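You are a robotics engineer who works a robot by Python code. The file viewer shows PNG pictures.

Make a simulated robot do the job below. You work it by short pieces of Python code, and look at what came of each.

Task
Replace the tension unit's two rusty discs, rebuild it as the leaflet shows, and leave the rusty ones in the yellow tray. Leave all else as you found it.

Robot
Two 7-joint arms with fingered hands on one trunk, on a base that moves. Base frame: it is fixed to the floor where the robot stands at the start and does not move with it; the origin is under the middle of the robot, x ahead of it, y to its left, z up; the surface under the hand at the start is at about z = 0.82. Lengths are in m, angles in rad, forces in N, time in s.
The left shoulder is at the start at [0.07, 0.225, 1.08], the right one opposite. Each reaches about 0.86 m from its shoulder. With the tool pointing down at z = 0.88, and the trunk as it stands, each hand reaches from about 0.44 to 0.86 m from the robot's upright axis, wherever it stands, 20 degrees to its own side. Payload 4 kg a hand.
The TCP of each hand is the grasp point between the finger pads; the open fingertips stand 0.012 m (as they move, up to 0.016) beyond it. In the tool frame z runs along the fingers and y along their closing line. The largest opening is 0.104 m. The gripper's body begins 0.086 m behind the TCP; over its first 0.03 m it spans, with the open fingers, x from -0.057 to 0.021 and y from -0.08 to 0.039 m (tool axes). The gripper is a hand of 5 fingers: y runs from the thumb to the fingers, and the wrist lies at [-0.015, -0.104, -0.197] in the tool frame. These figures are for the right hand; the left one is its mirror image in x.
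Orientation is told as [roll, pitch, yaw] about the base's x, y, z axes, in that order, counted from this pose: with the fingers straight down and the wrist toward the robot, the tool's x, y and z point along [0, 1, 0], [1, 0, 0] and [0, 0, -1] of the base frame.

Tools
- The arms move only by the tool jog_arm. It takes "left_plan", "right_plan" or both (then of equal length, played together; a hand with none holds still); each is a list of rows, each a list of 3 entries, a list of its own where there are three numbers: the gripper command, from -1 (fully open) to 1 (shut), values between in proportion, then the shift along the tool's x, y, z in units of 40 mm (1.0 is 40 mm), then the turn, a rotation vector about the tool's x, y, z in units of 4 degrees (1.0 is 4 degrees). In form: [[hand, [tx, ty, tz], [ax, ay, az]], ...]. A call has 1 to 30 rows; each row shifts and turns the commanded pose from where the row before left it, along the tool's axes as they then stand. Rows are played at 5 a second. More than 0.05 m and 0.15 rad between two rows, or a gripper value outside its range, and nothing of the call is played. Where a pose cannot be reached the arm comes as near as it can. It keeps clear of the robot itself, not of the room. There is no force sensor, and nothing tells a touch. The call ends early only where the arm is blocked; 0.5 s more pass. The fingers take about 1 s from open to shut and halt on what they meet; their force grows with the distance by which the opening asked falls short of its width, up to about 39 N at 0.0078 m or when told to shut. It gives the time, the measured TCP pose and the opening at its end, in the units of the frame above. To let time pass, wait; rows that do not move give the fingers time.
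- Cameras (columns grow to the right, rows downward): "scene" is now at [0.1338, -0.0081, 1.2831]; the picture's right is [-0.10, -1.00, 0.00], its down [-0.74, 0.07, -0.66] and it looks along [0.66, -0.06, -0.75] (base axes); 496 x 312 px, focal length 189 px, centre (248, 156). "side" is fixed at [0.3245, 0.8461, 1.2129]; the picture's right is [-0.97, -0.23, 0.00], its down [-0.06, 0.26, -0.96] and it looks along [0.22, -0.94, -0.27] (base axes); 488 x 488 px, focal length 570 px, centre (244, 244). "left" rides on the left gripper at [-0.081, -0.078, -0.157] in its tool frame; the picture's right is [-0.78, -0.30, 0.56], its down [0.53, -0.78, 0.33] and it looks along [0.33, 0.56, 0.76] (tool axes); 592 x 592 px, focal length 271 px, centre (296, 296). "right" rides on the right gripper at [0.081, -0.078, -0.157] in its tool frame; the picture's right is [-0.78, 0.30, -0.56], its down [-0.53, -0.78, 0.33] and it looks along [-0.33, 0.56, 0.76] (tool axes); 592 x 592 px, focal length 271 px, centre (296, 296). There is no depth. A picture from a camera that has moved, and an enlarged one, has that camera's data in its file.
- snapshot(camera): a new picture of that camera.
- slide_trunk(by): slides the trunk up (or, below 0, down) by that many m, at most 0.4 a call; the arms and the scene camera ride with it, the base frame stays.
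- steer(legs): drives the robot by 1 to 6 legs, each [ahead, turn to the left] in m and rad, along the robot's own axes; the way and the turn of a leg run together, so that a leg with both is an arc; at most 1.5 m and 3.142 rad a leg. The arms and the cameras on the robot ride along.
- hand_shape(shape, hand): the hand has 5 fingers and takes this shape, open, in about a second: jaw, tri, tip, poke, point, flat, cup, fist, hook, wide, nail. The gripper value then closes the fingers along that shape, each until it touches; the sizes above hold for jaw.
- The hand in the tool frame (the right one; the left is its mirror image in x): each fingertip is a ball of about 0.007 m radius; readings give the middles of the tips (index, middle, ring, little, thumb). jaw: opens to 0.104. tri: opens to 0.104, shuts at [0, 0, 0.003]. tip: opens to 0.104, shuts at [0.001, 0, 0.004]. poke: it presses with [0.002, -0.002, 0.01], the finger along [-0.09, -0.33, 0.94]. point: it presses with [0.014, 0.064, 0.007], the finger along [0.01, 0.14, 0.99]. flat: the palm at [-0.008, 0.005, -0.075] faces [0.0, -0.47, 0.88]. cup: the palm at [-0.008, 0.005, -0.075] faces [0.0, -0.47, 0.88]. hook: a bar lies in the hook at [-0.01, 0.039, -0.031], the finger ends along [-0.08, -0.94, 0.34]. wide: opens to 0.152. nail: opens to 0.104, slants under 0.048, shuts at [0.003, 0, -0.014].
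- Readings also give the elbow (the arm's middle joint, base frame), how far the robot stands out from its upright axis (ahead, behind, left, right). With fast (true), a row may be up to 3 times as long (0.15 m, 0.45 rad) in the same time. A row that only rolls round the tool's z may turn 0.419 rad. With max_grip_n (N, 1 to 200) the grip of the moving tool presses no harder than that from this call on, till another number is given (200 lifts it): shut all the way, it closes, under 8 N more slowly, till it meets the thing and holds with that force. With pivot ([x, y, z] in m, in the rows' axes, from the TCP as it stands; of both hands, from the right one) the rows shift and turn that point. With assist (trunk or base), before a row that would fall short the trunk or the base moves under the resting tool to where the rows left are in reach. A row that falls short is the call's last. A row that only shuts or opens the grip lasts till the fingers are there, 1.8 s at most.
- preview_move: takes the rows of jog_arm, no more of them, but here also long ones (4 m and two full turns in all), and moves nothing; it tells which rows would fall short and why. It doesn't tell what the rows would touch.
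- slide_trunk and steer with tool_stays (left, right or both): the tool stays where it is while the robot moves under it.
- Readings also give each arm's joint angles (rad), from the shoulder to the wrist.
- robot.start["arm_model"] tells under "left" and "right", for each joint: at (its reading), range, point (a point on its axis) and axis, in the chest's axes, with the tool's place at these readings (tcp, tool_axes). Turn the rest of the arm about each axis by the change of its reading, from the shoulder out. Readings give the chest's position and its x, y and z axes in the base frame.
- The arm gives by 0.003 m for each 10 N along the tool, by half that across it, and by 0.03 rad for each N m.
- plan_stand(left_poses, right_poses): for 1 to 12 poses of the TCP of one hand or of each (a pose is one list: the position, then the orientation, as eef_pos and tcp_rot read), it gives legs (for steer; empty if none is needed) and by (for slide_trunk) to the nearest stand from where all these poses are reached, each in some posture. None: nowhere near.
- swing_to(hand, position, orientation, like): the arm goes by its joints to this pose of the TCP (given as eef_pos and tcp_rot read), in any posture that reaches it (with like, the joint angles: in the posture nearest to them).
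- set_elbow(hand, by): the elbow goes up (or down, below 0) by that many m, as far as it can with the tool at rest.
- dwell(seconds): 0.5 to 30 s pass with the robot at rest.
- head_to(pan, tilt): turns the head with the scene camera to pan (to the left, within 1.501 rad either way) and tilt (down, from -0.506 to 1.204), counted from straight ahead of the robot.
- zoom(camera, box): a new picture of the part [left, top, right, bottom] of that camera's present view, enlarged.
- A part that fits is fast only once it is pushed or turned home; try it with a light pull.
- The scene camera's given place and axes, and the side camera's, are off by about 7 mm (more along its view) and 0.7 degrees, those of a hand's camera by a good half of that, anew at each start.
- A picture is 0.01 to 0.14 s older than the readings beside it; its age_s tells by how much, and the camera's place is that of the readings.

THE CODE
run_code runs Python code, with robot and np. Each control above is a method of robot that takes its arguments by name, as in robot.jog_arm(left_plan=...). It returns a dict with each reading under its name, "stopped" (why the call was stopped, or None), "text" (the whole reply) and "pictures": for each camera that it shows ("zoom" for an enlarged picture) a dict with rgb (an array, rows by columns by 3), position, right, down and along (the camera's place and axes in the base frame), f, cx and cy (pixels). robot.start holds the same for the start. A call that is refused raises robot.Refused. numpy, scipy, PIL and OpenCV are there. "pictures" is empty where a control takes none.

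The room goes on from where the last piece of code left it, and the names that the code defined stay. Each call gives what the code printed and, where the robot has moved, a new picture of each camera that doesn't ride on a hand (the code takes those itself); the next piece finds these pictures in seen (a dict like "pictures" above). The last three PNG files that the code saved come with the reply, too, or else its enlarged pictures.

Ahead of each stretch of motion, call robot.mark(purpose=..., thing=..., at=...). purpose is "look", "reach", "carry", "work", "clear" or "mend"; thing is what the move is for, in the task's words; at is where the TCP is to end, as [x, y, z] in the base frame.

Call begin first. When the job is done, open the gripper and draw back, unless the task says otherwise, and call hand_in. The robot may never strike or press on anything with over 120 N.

Request:
begin()

```text
The code runs in /workdir/runs/start0.
time: 0.0
left_eef_pos: [0.5173, 0.3365, 1.0808]
left_tcp_rot: [-0.001, 0.001, -0.001]
left_opening: 0.1036
left_shape: jaw
left_fingertips: [[-0.0063, 0.0583, 0.0032], [0.0112, 0.0586, 0.0043], [0.0286, 0.06, -0.0001], [0.0429, 0.0569, -0.0195], [0.0, -0.0585, 0.0016]]
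left_joint angles: [1.227, 0.873, -0.367, 1.861, 1.072, -2.011, 0.508]
left_elbow: [0.2822, 0.4747, 1.0259]
right_eef_pos: [0.4973, -0.129, 1.0541]
right_tcp_rot: [-0.001, 0.0, 0.001]
right_opening: 0.1037
right_shape: jaw
right_fingertips: [[0.0049, 0.0577, 0.0037], [-0.0108, 0.0597, 0.0045], [-0.0277, 0.0593, -0.0007], [-0.0431, 0.0567, -0.0185], [-0.0003, -0.059, 0.0019]]
right_joint angles: [1.485, 0.578, -0.871, 2.021, 1.094, -2.011, 1.121]
right_elbow: [0.3544, -0.3917, 1.0713]
trunk travel left (down, up): [-0.575, 0.365]
robot x, y, heading: [0.0021, 0.0014, 0.003]
stands out: [0.593, 0.27, 0.554, 0.469]
chest position: [0.0001, -0.0006, 1.0802]
chest axes: [[1.0, 0.0, -0.0002], [0.0, 1.0, -0.0001], [0.0002, 0.0001, 1.0]]
head pan, tilt: [-0.098, 0.845]
at 0 s; pictures: scene, side
```

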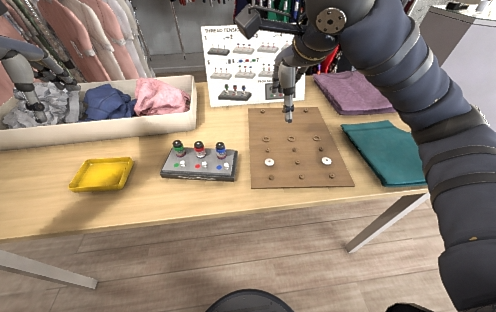

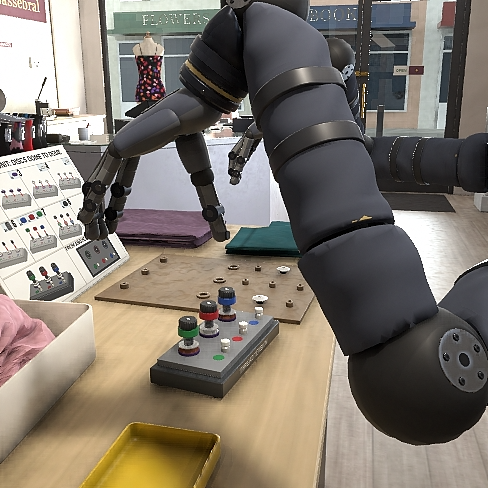

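```python
from PIL import Image
import os
print(robot.start.keys())
print(robot.start['arm_model'])
def sv(p,name,scale=1):
    im=Image.fromarray(np.asarray(p['rgb']).astype(np.uint8))
    if scale!=1: im=im.resize((int(im.width*scale),int(im.height*scale)),Image.LANCZOS)
    im.save(name); return name
def cam(p): return {k:(np.round(p[k],4).tolist() if k!='rgb' else np.shape(p[k])) for k in p}
z1=robot.zoom(camera='scene',box=[195,20,315,110]); print(z1['text']); print(cam(z1['pictures']['zoom'])); sv(z1['pictures']['zoom'],'a.png')
z2=robot.zoom(camera='scene',box=[155,125,245,190]); sv(z2['pictures']['zoom'],'b.png')
z3=robot.zoom(camera='scene',box=[240,100,360,195]); sv(z3['pictures']['zoom'],'c.png')
```

```text
dict_keys(['stopped', 'text', 'time', 'left_eef_pos', 'left_tcp_rot', 'left_opening', 'left_shape', 'left_fingertips', 'left_joint angles', 'left_elbow', 'right_eef_pos', 'right_tcp_rot', 'right_opening', 'right_shape', 'right_fingertips', 'right_joint angles', 'right_elbow', 'trunk travel left (down, up)', 'robot x, y, heading', 'stands out', 'chest position', 'chest axes', 'head pan, tilt', 'pictures', 'arm_model'])
{'left': {'at': [1.22766, 0.87284, -0.36687, 1.86052, 1.07146, -2.0101, 0.50754], 'range': [[-1.15192, 2.96706], [-0.40143, 2.56563], [-2.56563, 2.56563], [0.03491, 2.51327], [-2.86234, 2.86234], [-2.00713, 2.00713], [-3.00197, 3.00197]], 'point': [[0.0698, 0.1549, 0.0001], [0.0698, 0.2249, 0.0001], [0.1297, 0.3008, -0.0213], [0.281, 0.4732, -0.0555], [0.3331, 0.4429, 0.0258], [0.4124, 0.3502, 0.1977], [0.4455, 0.3502, 0.1538]], 'axis': [[0.0, -1.0, -0.0001], [0.3363, -0.0001, 0.9417], [-0.6052, -0.7662, 0.2161], [0.553, -0.5998, -0.5783], [-0.376, 0.4398, -0.8156], [-0.388, -0.874, -0.2925], [-0.6017, -0.0002, 0.7987]], 'slides': [False, False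, False, False, False, False, False], 'tcp': [0.5168, 0.3352, 0.0005], 'tool_axes': [[-0.0003, 1.0, 0.0], [1.0, 0.0003, -0.0001], [-0.0001, 0.0, -1.0]]}, 'right': {'at': [1.48615, 0.57718, -0.87057, 2.02179, 1.09415, -2.0101, 1.11963], 'range': [[-1.15192, 2.96706], [-0.40143, 2.56563], [-2.56563, 2.56563], [0.03491, 2.51327], [-2.86234, 2.86234], [-2.00713, 2.00713], [-3.00197, 3.00197]], 'point': [[0.0698, -0.1551, 0.0001], [0.0698, -0.2251, 0.0001], [0.1525, -0.2791, -0.0069], [0.3548, -0.3923, -0.0112], [0.3798, -0.3158, 0.0501], [0.3922, -0.1441, 0.1718], [0.4253, -0.1441, 0.1278]], 'axis': [[0.0, -1.0, -0.0001], [-0.0844, 0.0001, -0.9964], [0.835, -0.5456, -0.0708], [-0.2858, -0.5401, 0.7916], [0.0591, 0.8145, 0.5771], [0.7187, -0.436, 0.5417], [0.6019, 0.0, -0.7985]], 'slides': [False, False, False, False, False, False, False], 'tcp': [0.4967, -0.1291, -0.0255], 'tool_axes': [[0.0, 1.0, 0.0], [1.0, 0.0, 0.0002], [0.0002, 0.0, -1.0]]}}
3.47 times; it has an f, cx and cy of its own
{'position': [0.1338, -0.0081, 1.2831], 'right': [-0.0973, -0.9953, 0.0001], 'down': [-0.7442, 0.0727, -0.664], 'along': [0.6609, -0.0647, -0.7477], 'f': 655.4, 'cx': 223.7, 'cy': 471.5, 'age_s': 0.117, 'rgb': (312, 496, 3)}
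at 0 s; pictures: a.png, b.png, c.png
```

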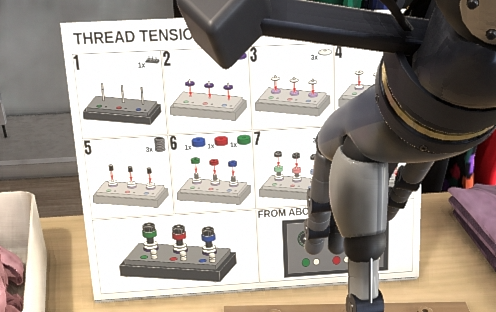

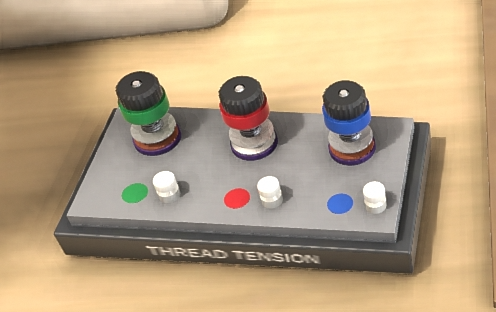

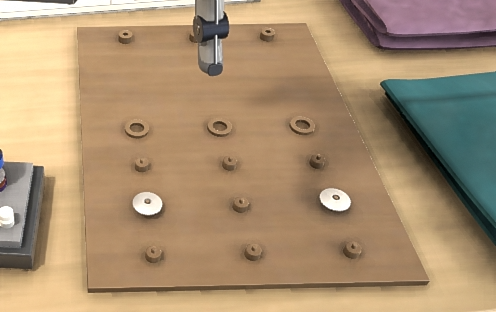

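```python
z1=robot.zoom(camera='side',box=[0,135,135,310]); sv(z1['pictures']['zoom'],'a.png',1.5)
z2=robot.zoom(camera='side',box=[160,275,270,385]); sv(z2['pictures']['zoom'],'b.png',1.5)
r=robot.snapshot(camera='right'); print(cam(r['pictures']['right'])); sv(r['pictures']['right'],'c.png',1.5)
```

```text
{'position': [0.4188, -0.0472, 1.2108], 'right': [0.2965, -0.7766, 0.5558], 'down': [-0.7768, -0.5347, -0.3328], 'along': [0.5556, -0.3331, -0.7617], 'f': 271.4, 'cx': 296.0, 'cy': 296.0, 'age_s': 0.098, 'rgb': (592, 592, 3)}
at 0 s; pictures: a.png, b.png, c.png
```

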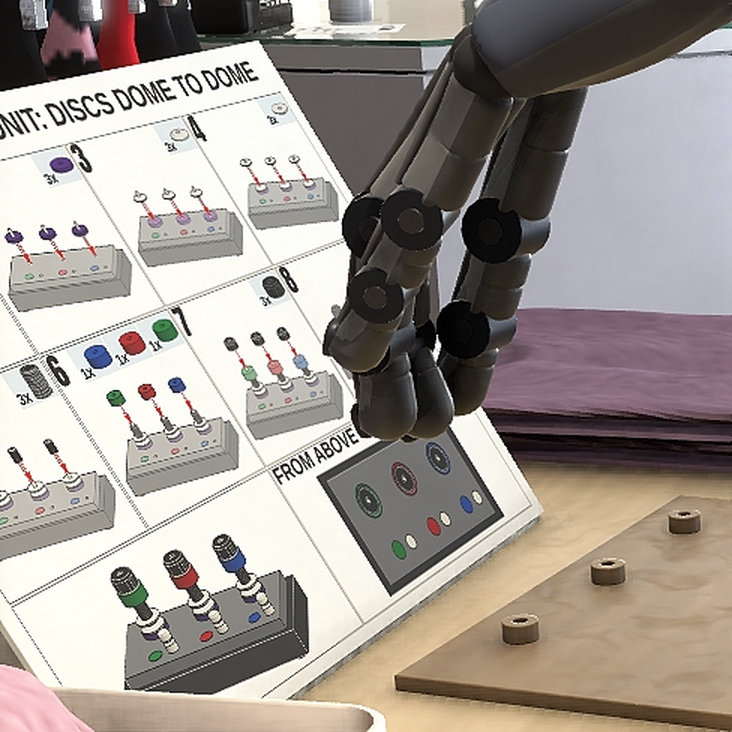

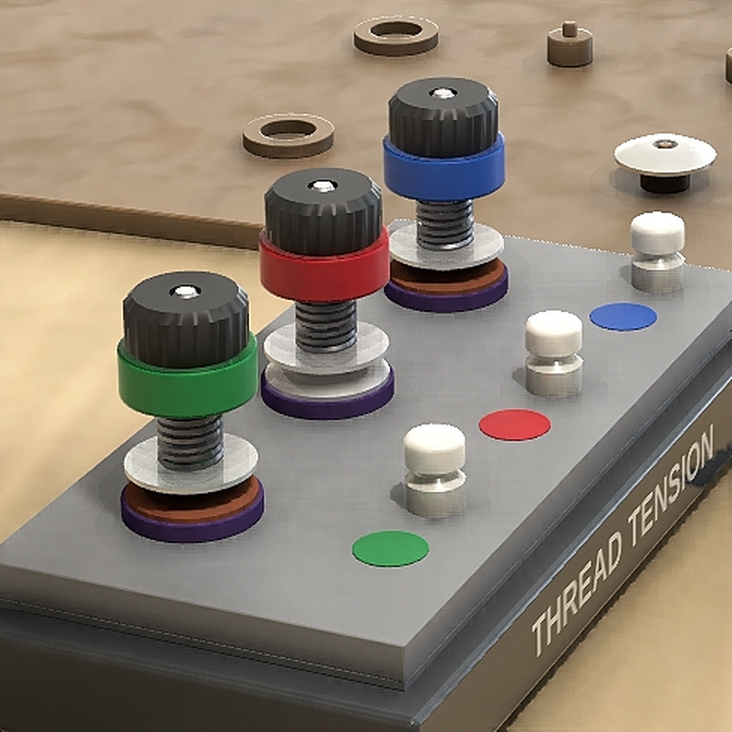

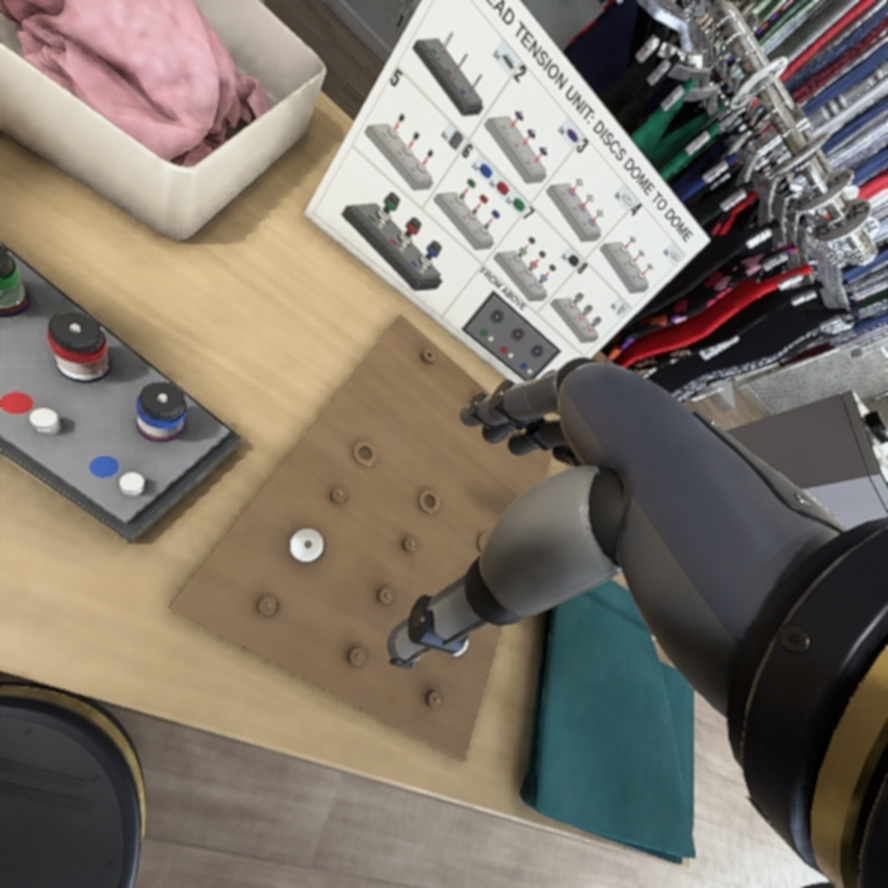

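```python
def rot(p,name,ang,scale=1):
    im=Image.fromarray(np.asarray(p['rgb']).astype(np.uint8))
    im=im.resize((int(im.width*scale),int(im.height*scale)),Image.LANCZOS).rotate(ang,Image.BICUBIC,expand=True); im.save(name)
z1=robot.zoom(camera='right',box=[240,0,400,160]); rot(z1['pictures']['zoom'],'a.png',45,1.5)
z2=robot.zoom(camera='right',box=[345,85,465,205]); rot(z2['pictures']['zoom'],'b.png',45,1.3)
z3=robot.zoom(camera='right',box=[320,150,430,260]); rot(z3['pictures']['zoom'],'c.png',45,1.3)
```

```text
at 0 s; pictures: a.png, b.png, c.png
```

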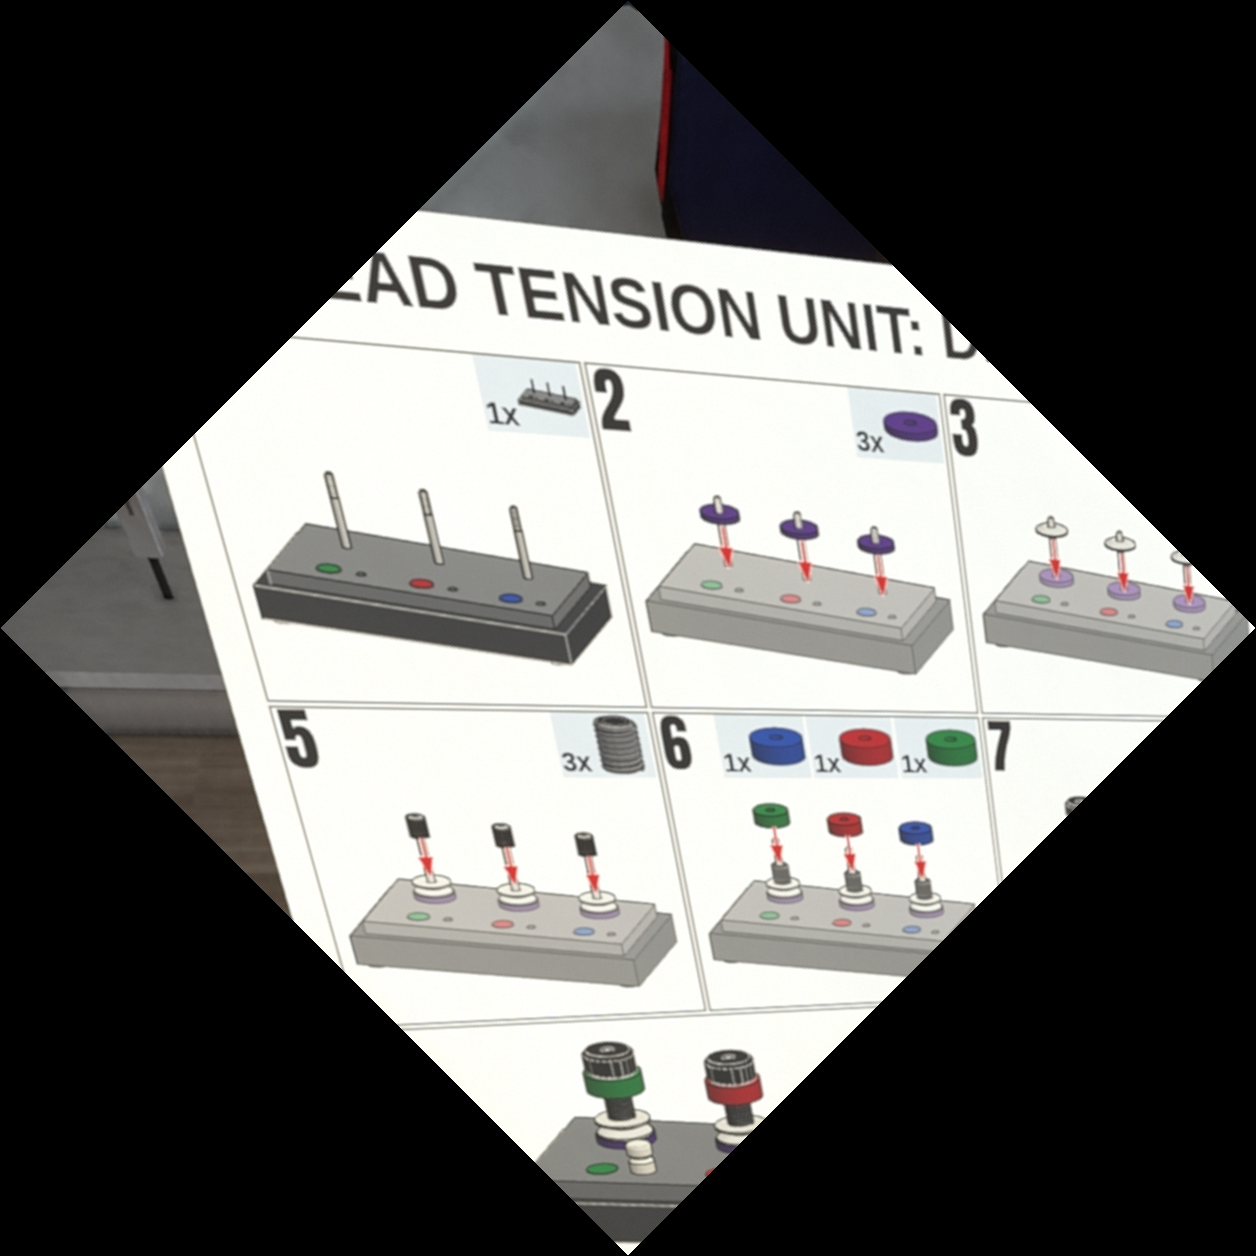

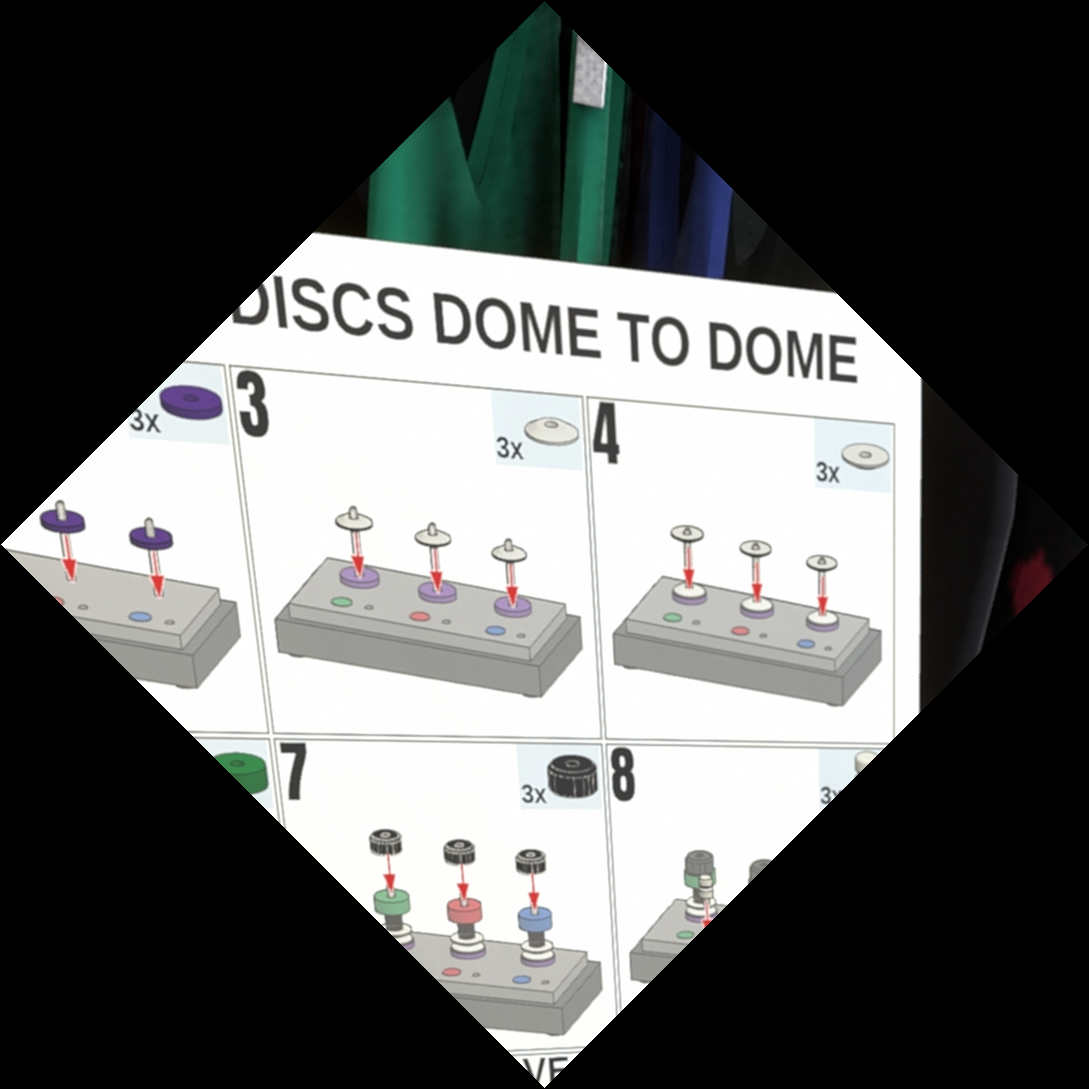

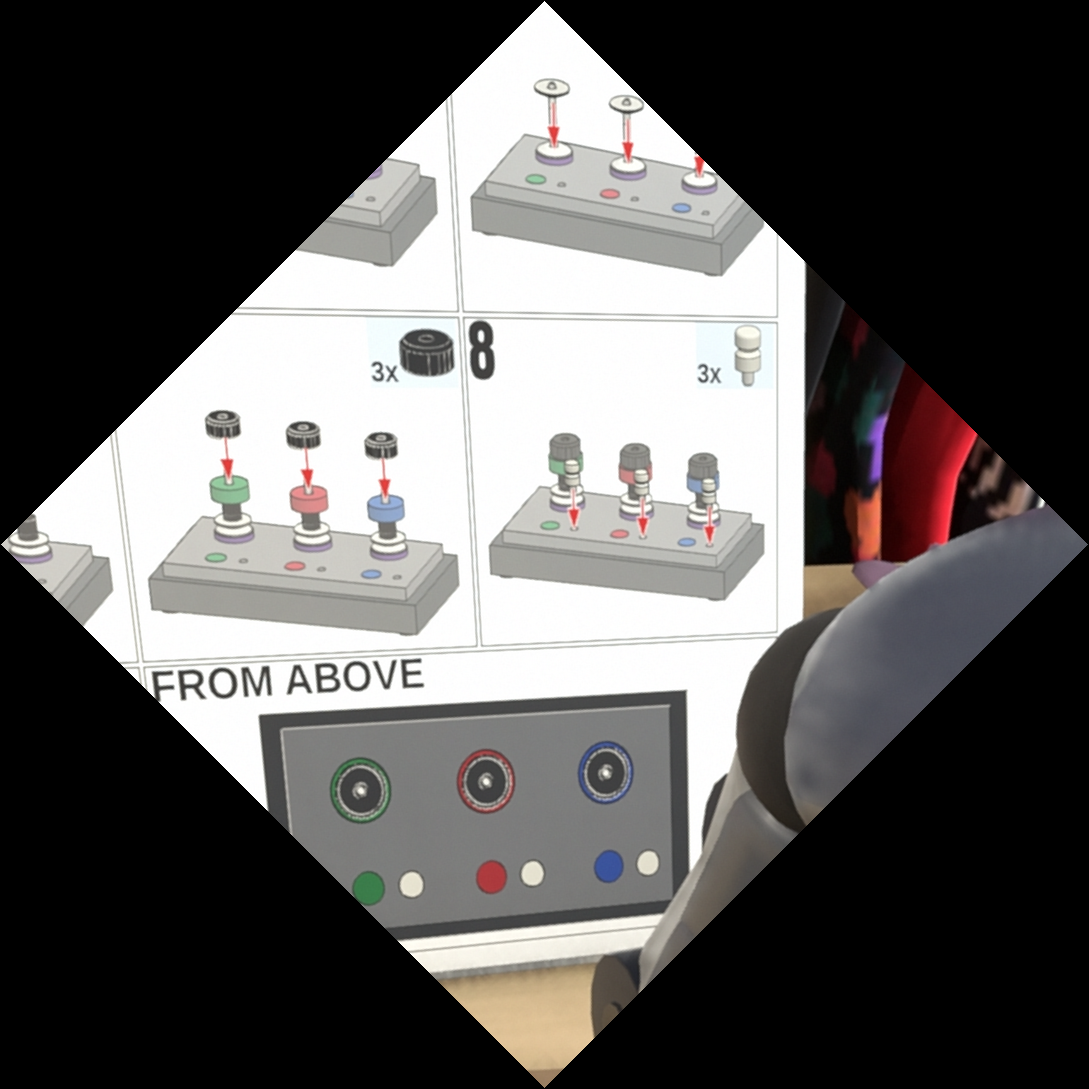

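```python
import time
z1=robot.zoom(camera='side',box=[100,245,200,325]); sv(z1['pictures']['zoom'],'a.png',2)
z2=robot.zoom(camera='side',box=[190,240,310,320]); sv(z2['pictures']['zoom'],'b.png',2)
z3=robot.zoom(camera='right',box=[262,10,332,80]); rot(z3['pictures']['zoom'],'c.png',45,1.3)
```

```text
at 0 s; pictures: a.png, b.png, c.png
```

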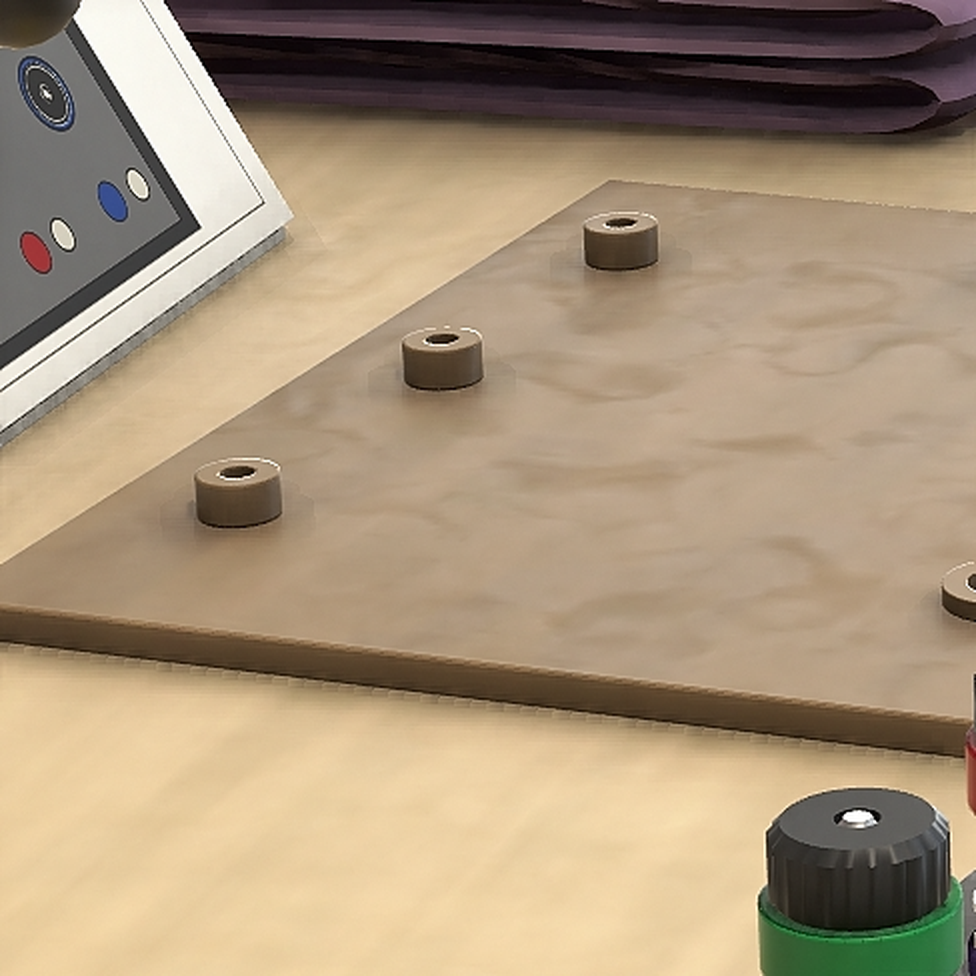

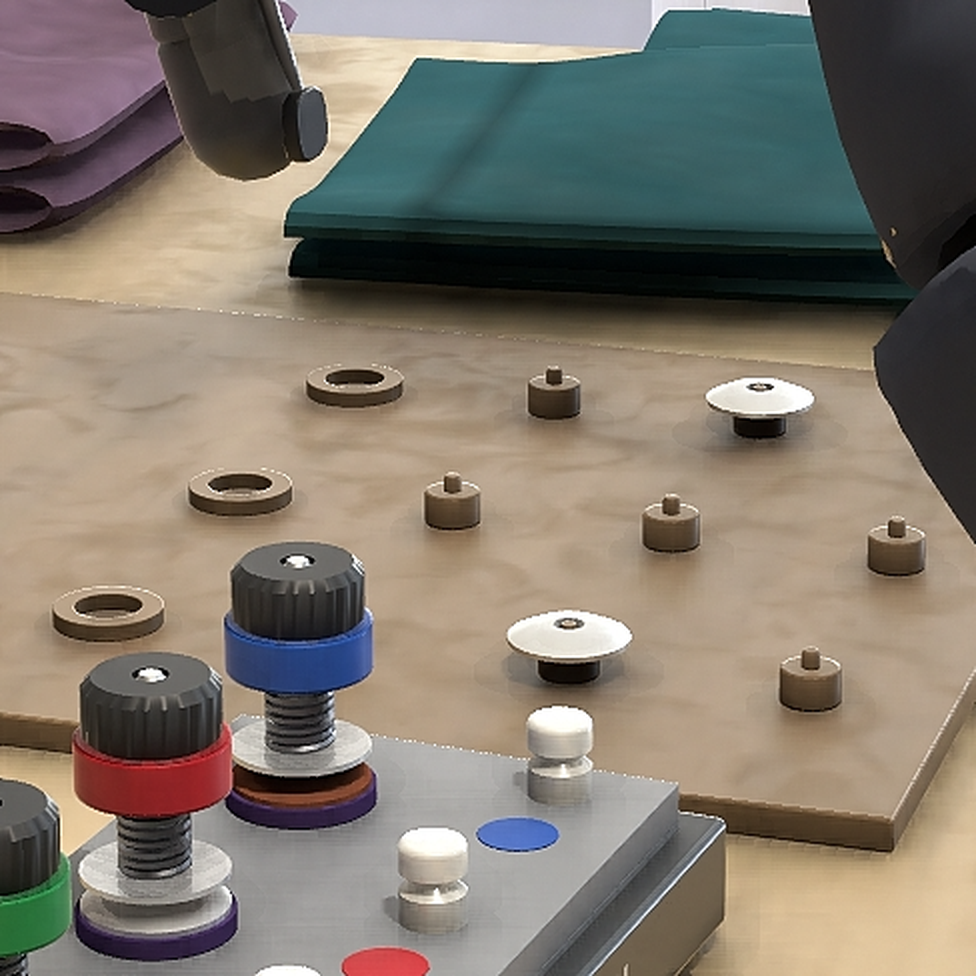

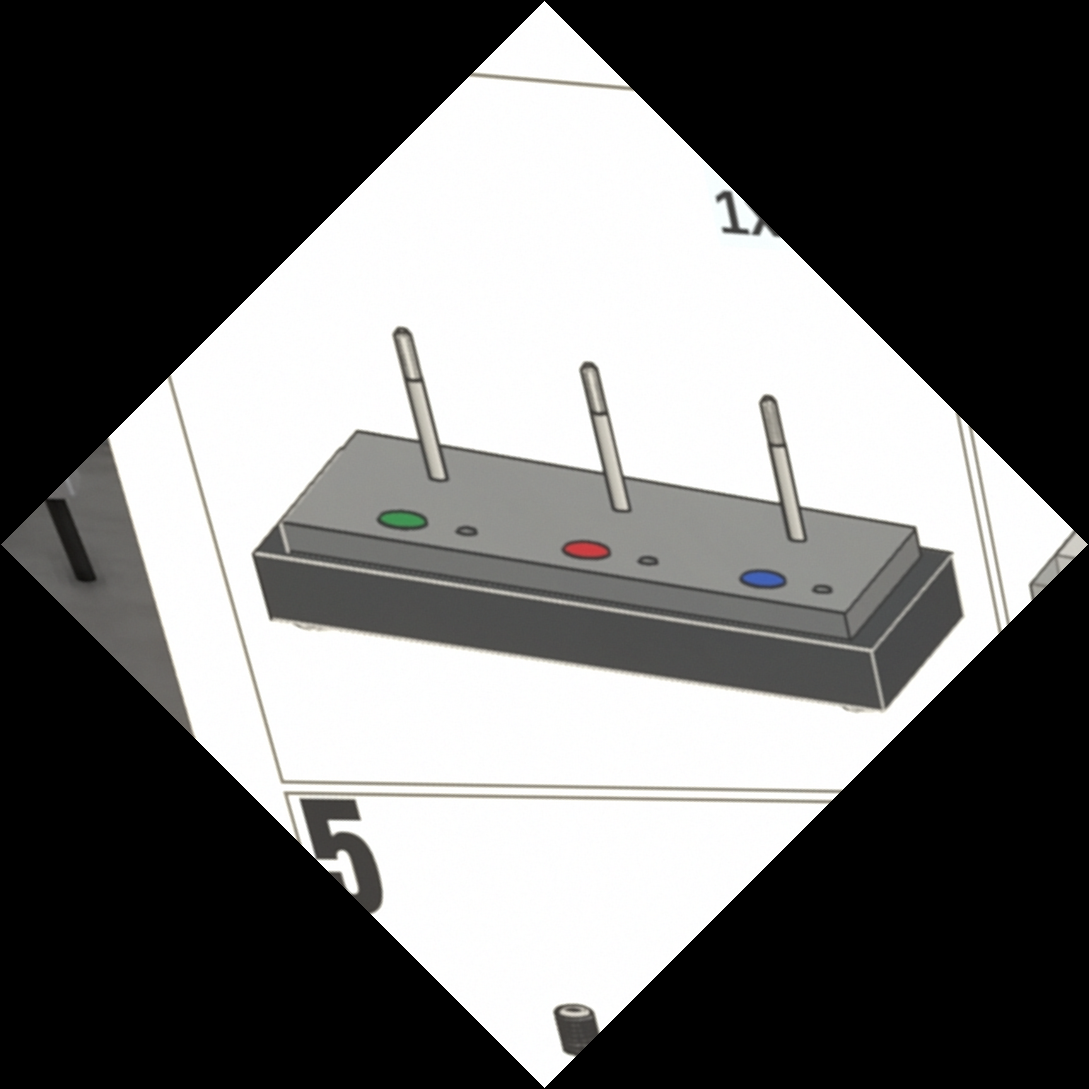

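```python
r=robot.snapshot(camera='left'); print(cam(r['pictures']['left'])); sv(r['pictures']['left'],'a.png',1.5)
z2=robot.zoom(camera='side',box=[168,308,208,362]); print(z2['text'],cam(z2['pictures']['zoom'])); sv(z2['pictures']['zoom'],'b.png',2)
z3=robot.zoom(camera='right',box=[20,195,130,305]); print(z3['text'],cam(z3['pictures']['zoom'])); sv(z3['pictures']['zoom'],'c.png',1.6)
```

```text
{'position': [0.4412, 0.2541, 1.2377], 'right': [-0.2955, -0.777, -0.5558], 'down': [-0.7773, 0.5338, -0.333], 'along': [0.5554, 0.3336, -0.7617], 'f': 271.4, 'cx': 296.0, 'cy': 296.0, 'age_s': 0.111, 'rgb': (592, 592, 3)}
9.04 times; it has an f, cx and cy of its own {'position': [0.3245, 0.8461, 1.2129], 'right': [-0.9739, -0.2272, 0.0], 'down': [-0.0617, 0.2647, -0.9624], 'along': [0.2186, -0.9372, -0.2718], 'f': 5150.9, 'cx': 750.1, 'cy': -578.4, 'age_s': 0.094, 'rgb': (488, 488, 3)}
5.38 times; it has an f, cx and cy of its own {'position': [0.4188, -0.0472, 1.2108], 'right': [0.2965, -0.7766, 0.5558], 'down': [-0.7768, -0.5347, -0.3328], 'along': [0.5556, -0.3331, -0.7617], 'f': 1460.6, 'cx': 1485.4, 'cy': 543.6, 'age_s': 0.098, 'rgb': (592, 592, 3)}
at 0 s; pictures: a.png, b.png, c.png
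```

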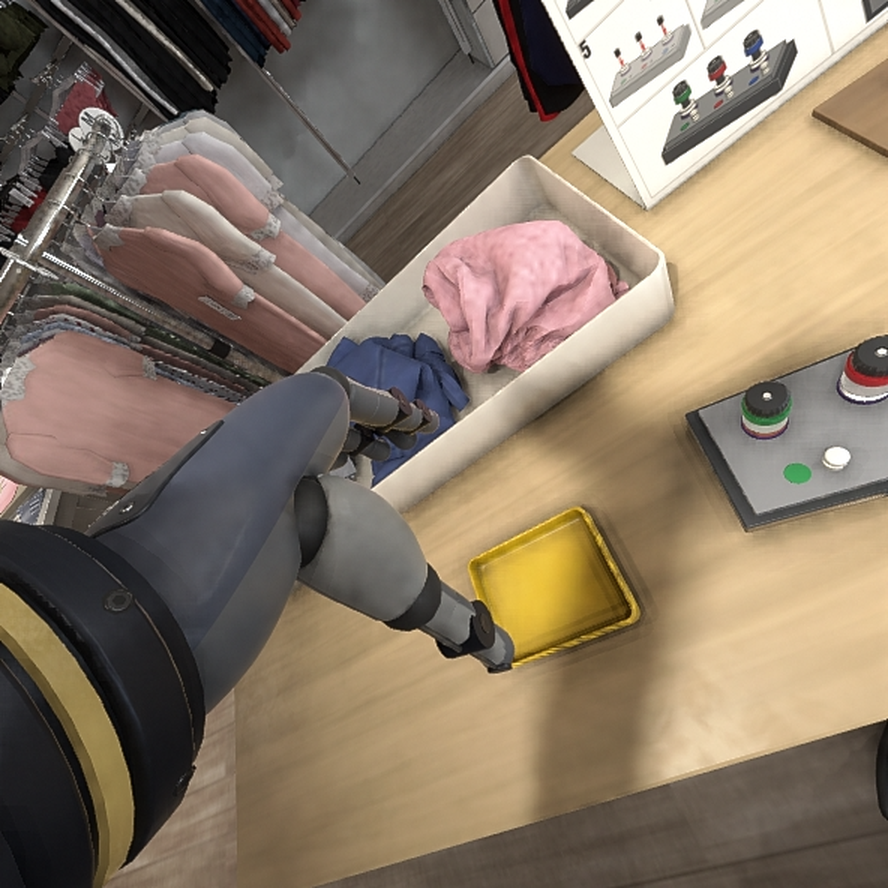

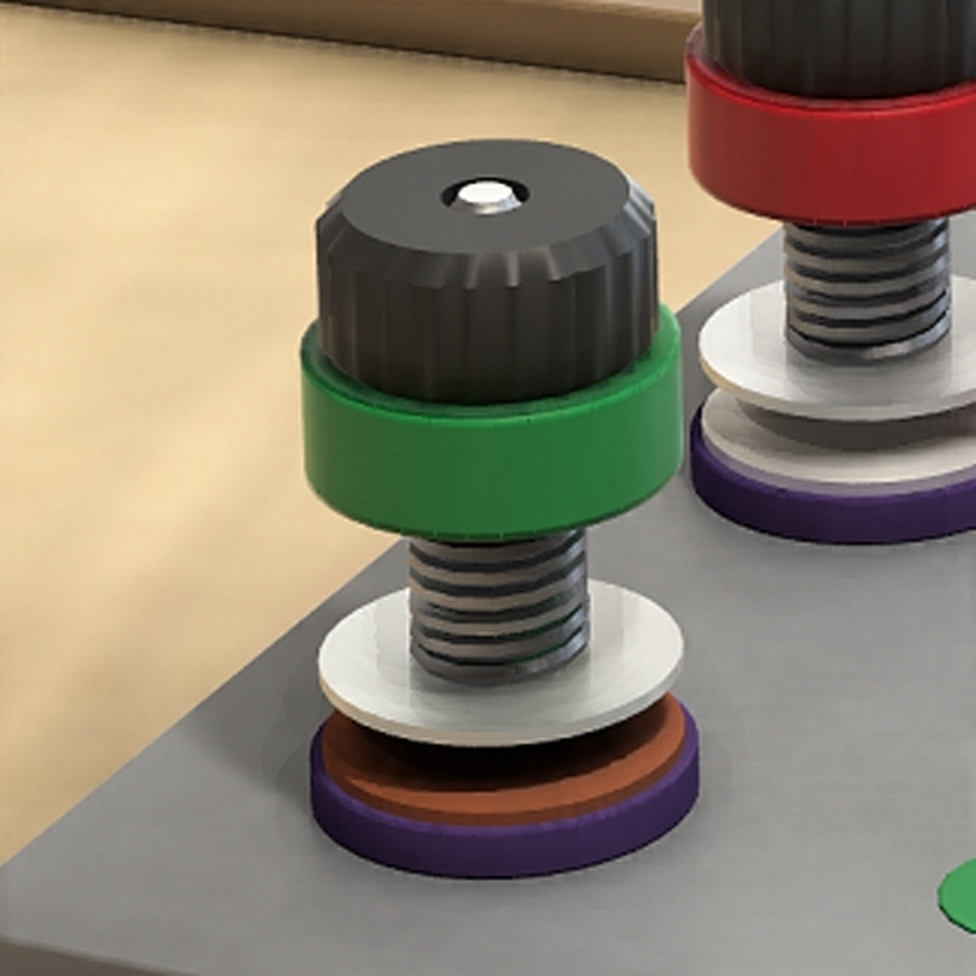

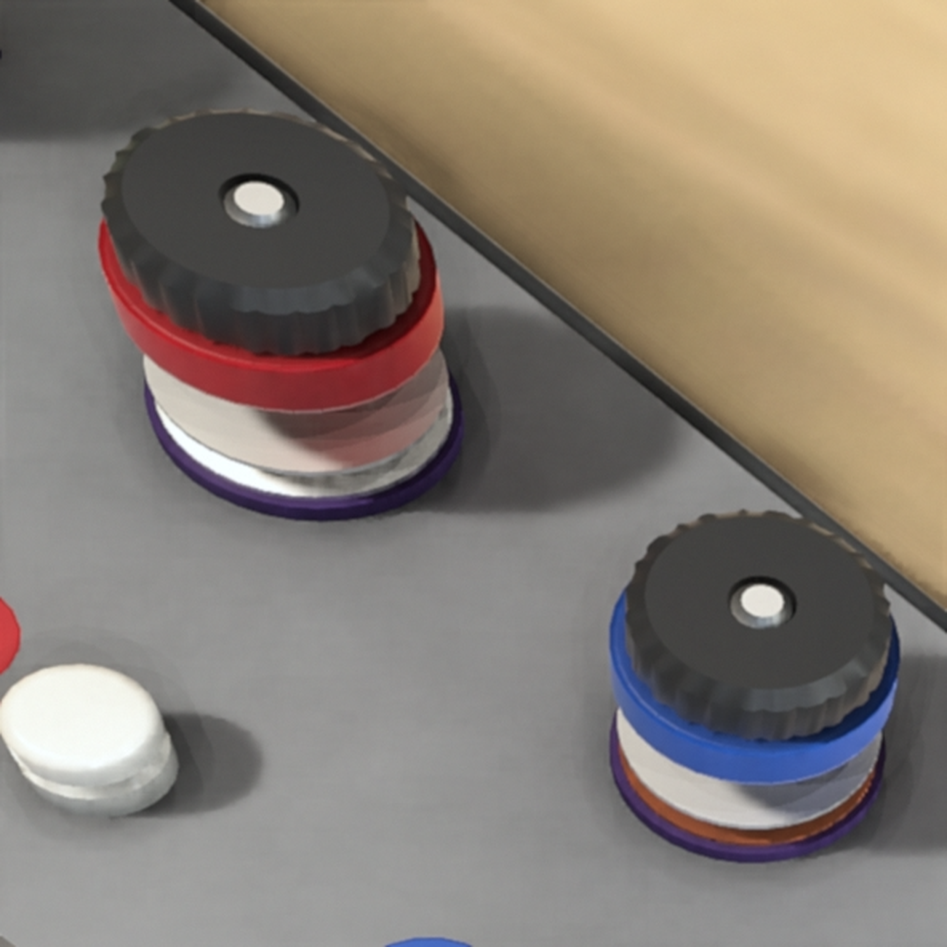

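```python
import cv2
from scipy.spatial.transform import Rotation as Rot
from scipy.optimize import least_squares
from PIL import ImageDraw
def C(p): return dict(pos=np.array(p['position'],float),R=np.array([p['right'],p['down'],p['along']],float),f=float(p['f']),cx=float(p['cx']),cy=float(p['cy']))
def proj(c,X):
    X=np.asarray(X,float); q=(X-c['pos'])@c['R'].T
    return np.stack([c['cx']+c['f']*q[...,0]/q[...,2],c['cy']+c['f']*q[...,1]/q[...,2]],-1)
def ray(c,uv):
    d=np.array([(uv[0]-c['cx'])/c['f'],(uv[1]-c['cy'])/c['f'],1.0])@c['R']; return d/np.linalg.norm(d)
def onz(c,uv,z):
    d=ray(c,uv); return c['pos']+d*(z-c['pos'][2])/d[2]
def tri(obs):
    A=np.zeros((3,3));b=np.zeros(3)
    for c,uv in obs:
        d=ray(c,uv);M=np.eye(3)-np.outer(d,d);A+=M;b+=M@c['pos']
    X=np.linalg.solve(A,b)
    return X,[float(np.linalg.norm(np.cross(X-c['pos'],ray(c,uv)))) for c,uv in obs]
P0={k:robot.snapshot(camera=k)['pictures'][k] for k in ['scene','side','left','right']}
C0={k:C(P0[k]) for k in P0}
for k in C0: print(k,C0[k])
g,e=tri([(C0['scene'],(178,143)),(C0['side'],(188,319)),(C0['left'],(510.7,264.6))]);print(g,e)
b,e=tri([(C0['scene'],(220,144.5)),(C0['side'],(226.5,289)),(C0['right'],(108.5,265))]);print(b,e)
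d,e=tri([(C0['scene'],(269.5,161)),(C0['side'],(260,296.6)),(C0['right'],(205,363))]);print(d,e)
```

```text
scene {'pos': array([ 0.1338, -0.0081,  1.2831]), 'R': array([[-9.730e-02, -9.953e-01,  1.000e-04],
       [-7.442e-01,  7.270e-02, -6.640e-01],
       [ 6.609e-01, -6.470e-02, -7.477e-01]]), 'f': 189.1, 'cx': 248.0, 'cy': 156.0}
side {'pos': array([0.3245, 0.8461, 1.2129]), 'R': array([[-0.9739, -0.2272,  0.    ],
       [-0.0617,  0.2647, -0.9624],
       [ 0.2186, -0.9372, -0.2718]]), 'f': 570.0, 'cx': 244.0, 'cy': 244.0}
left {'pos': array([0.4412, 0.2541, 1.2377]), 'R': array([[-0.2955, -0.777 , -0.5558],
       [-0.7773,  0.5338, -0.333 ],
       [ 0.5554,  0.3336, -0.7617]]), 'f': 271.4, 'cx': 296.0, 'cy': 296.0}
right {'pos': array([ 0.4188, -0.0472,  1.2108]), 'R': array([[ 0.2965, -0.7766,  0.5558],
       [-0.7768, -0.5347, -0.3328],
       [ 0.5556, -0.3331, -0.7617]]), 'f': 271.4, 'cx': 296.0, 'cy': 296.0}
[0.55971897 0.15630596 0.89583818] [0.009597906806391906, 0.006718552792245867, 0.0035399657653499123]
[0.54039889 0.03106212 0.89558298] [0.009361615199742077, 0.00597076585297253, 0.004541596508722602]
[ 0.51545925 -0.11836367  0.8302634 ] [0.008459594575677907, 0.005610399405946605, 0.004431894077239526]
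at 0 s; pictures: none, as the robot has not moved
```

```python
SZ={'scene':(496,312),'side':(488,488),'left':(592,592),'right':(592,592)}
def zoom_at(camn,uv,k=6.0):
    W,H=SZ[camn]; w,h=W/k,H/k
    l=min(max(uv[0]-w/2,0),W-w); t=min(max(uv[1]-h/2,0),H-h)
    return robot.zoom(camera=camn,box=[l,t,l+w,t+h])['pictures']['zoom']
def z2o(cz,c0,uv): # zoom px -> original px
    return np.array([(uv[0]-cz['cx'])/cz['f']*c0['f']+c0['cx'],(uv[1]-cz['cy'])/cz['f']*c0['f']+c0['cy']])
def o2z(cz,c0,uv):
    uv=np.asarray(uv,float)
    return np.stack([(uv[...,0]-c0['cx'])/c0['f']*cz['f']+cz['cx'],(uv[...,1]-c0['cy'])/c0['f']*cz['f']+cz['cy']],-1)
def crop(camn,c0,uv,half=10,S=12):
    # returns image, in which original px = uv + (px-half*S)/S
    p=zoom_at(camn,uv); cz=C(p); k=cz['f']/c0['f']
    ctr=o2z(cz,c0,uv); n=int(2*half*S)
    M=np.array([[k/S,0,ctr[0]-0.5-(n/2-0.5)*k/S],[0,k/S,ctr[1]-0.5-(n/2-0.5)*k/S]])
    return cv2.warpAffine(np.asarray(p['rgb']).astype(np.uint8),M,(n,n),flags=cv2.INTER_CUBIC|cv2.WARP_INVERSE_MAP)
def montage(camn,c0,feats,name,half=8,S=15,cols=4):
    n=2*half*S; rows=(len(feats)+cols-1)//cols
    im=Image.new('RGB',(cols*n,rows*n)); d=ImageDraw.Draw(im)
    for i,(k,uv) in enumerate(feats.items()):
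        x0,y0=(i%cols)*n,(i//cols)*n
        im.paste(Image.fromarray(crop(camn,c0,uv,half,S)),(x0,y0))
        cx,cy=x0+n//2,y0+n//2
        for a,b in [((cx-8,cy),(cx+8,cy)),((cx,cy-8),(cx,cy+8))]: d.line([a,b],fill=(255,0,255))
        d.text((x0+3,y0+3),f"{k} {uv[0]:.1f},{uv[1]:.1f}",fill=(255,255,0)); d.rectangle([x0,y0,x0+n-1,y0+n-1],outline=(0,0,0))
    im.save(name)
F={}
# from zooms seen
def fz(box,W,H,uv,scale=1):
    # zoom box expanded to aspect
    l,t,r,b=box; k=min(W/(r-l),H/(b-t)); cx,cy=(l+r)/2,(t+b)/2
    return (cx+(uv[0]/scale-W/2)/k, cy+(uv[1]/scale-H/2)/k)
B=[155,125,245,190]
F['scene']={k:fz(B,496,312,v) for k,v in dict(pg=(136,86),pr=(239,89),pb=(343,93),dg=(135,192),dr=(237,198),db=(340,203)).items()}
B=[240,100,360,195]
F['scene'].update({k:fz(B,496,312,v) for k,v in dict(s0=(147,201),s2=(335,198),n0=(154,252),n1=(253,249),n2=(353,247),m1=(241,202),u0=(142,162),u1=(230,160),u2=(318,158),r0=(137,127),r1=(220,126),r2=(302,124),f0=(125,35),f2=(267,33)).items()})
B=[160,275,270,385]
F['side']={k:fz(B,488,488,v,1.5) for k,v in dict(pg=(184,291),pr=(322,185),pb=(443,93),dg=(390,548),dr=(514,424),db=(623,316)).items()}
B=[190,240,310,320]
F['side'].update({k:fz(B,488,488,v,2) for k,v in dict(s0=(569,623),s2=(760,386),n0=(811,649),n1=(896,519),m1=(671,497),u1=(452,475),u2=(554,369),r0=(108,604),r1=(240,484),r2=(355,378)).items()})
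B=[100,245,200,325]
F['side'].update({k:fz(B,488,488,v,2) for k,v in dict(f0=(238,471),f1=(441,339),f2=(621,222)).items()})
F['right']={k:(v[0]/1.5,v[1]/1.5) for k,v in dict(pr=(75,327),pb=(162,397.5),dr=(16,403),db=(104,466),s0=(308,544),n0=(267,605),n1=(357,656),n2=(435,699),m1=(386,595),u0=(339,494),u1=(409,543),r0=(365,452),r1=(430,500),f0=(429,355)).items()}
F['left']={k:(v[0]/1.5,v[1]/1.5) for k,v in dict(pg=(766,396),pr=(880,352),dg=(797,473)).items()}
montage('scene',C0['scene'],F['scene'],'a.png',half=6,S=20,cols=5)
montage('side',C0['side'],F['side'],'b.png',half=8,S=15,cols=5)
montage('right',C0['right'],F['right'],'c.png',half=10,S=12,cols=5)
```

```text
at 0 s; pictures: a.png, b.png, c.png
```

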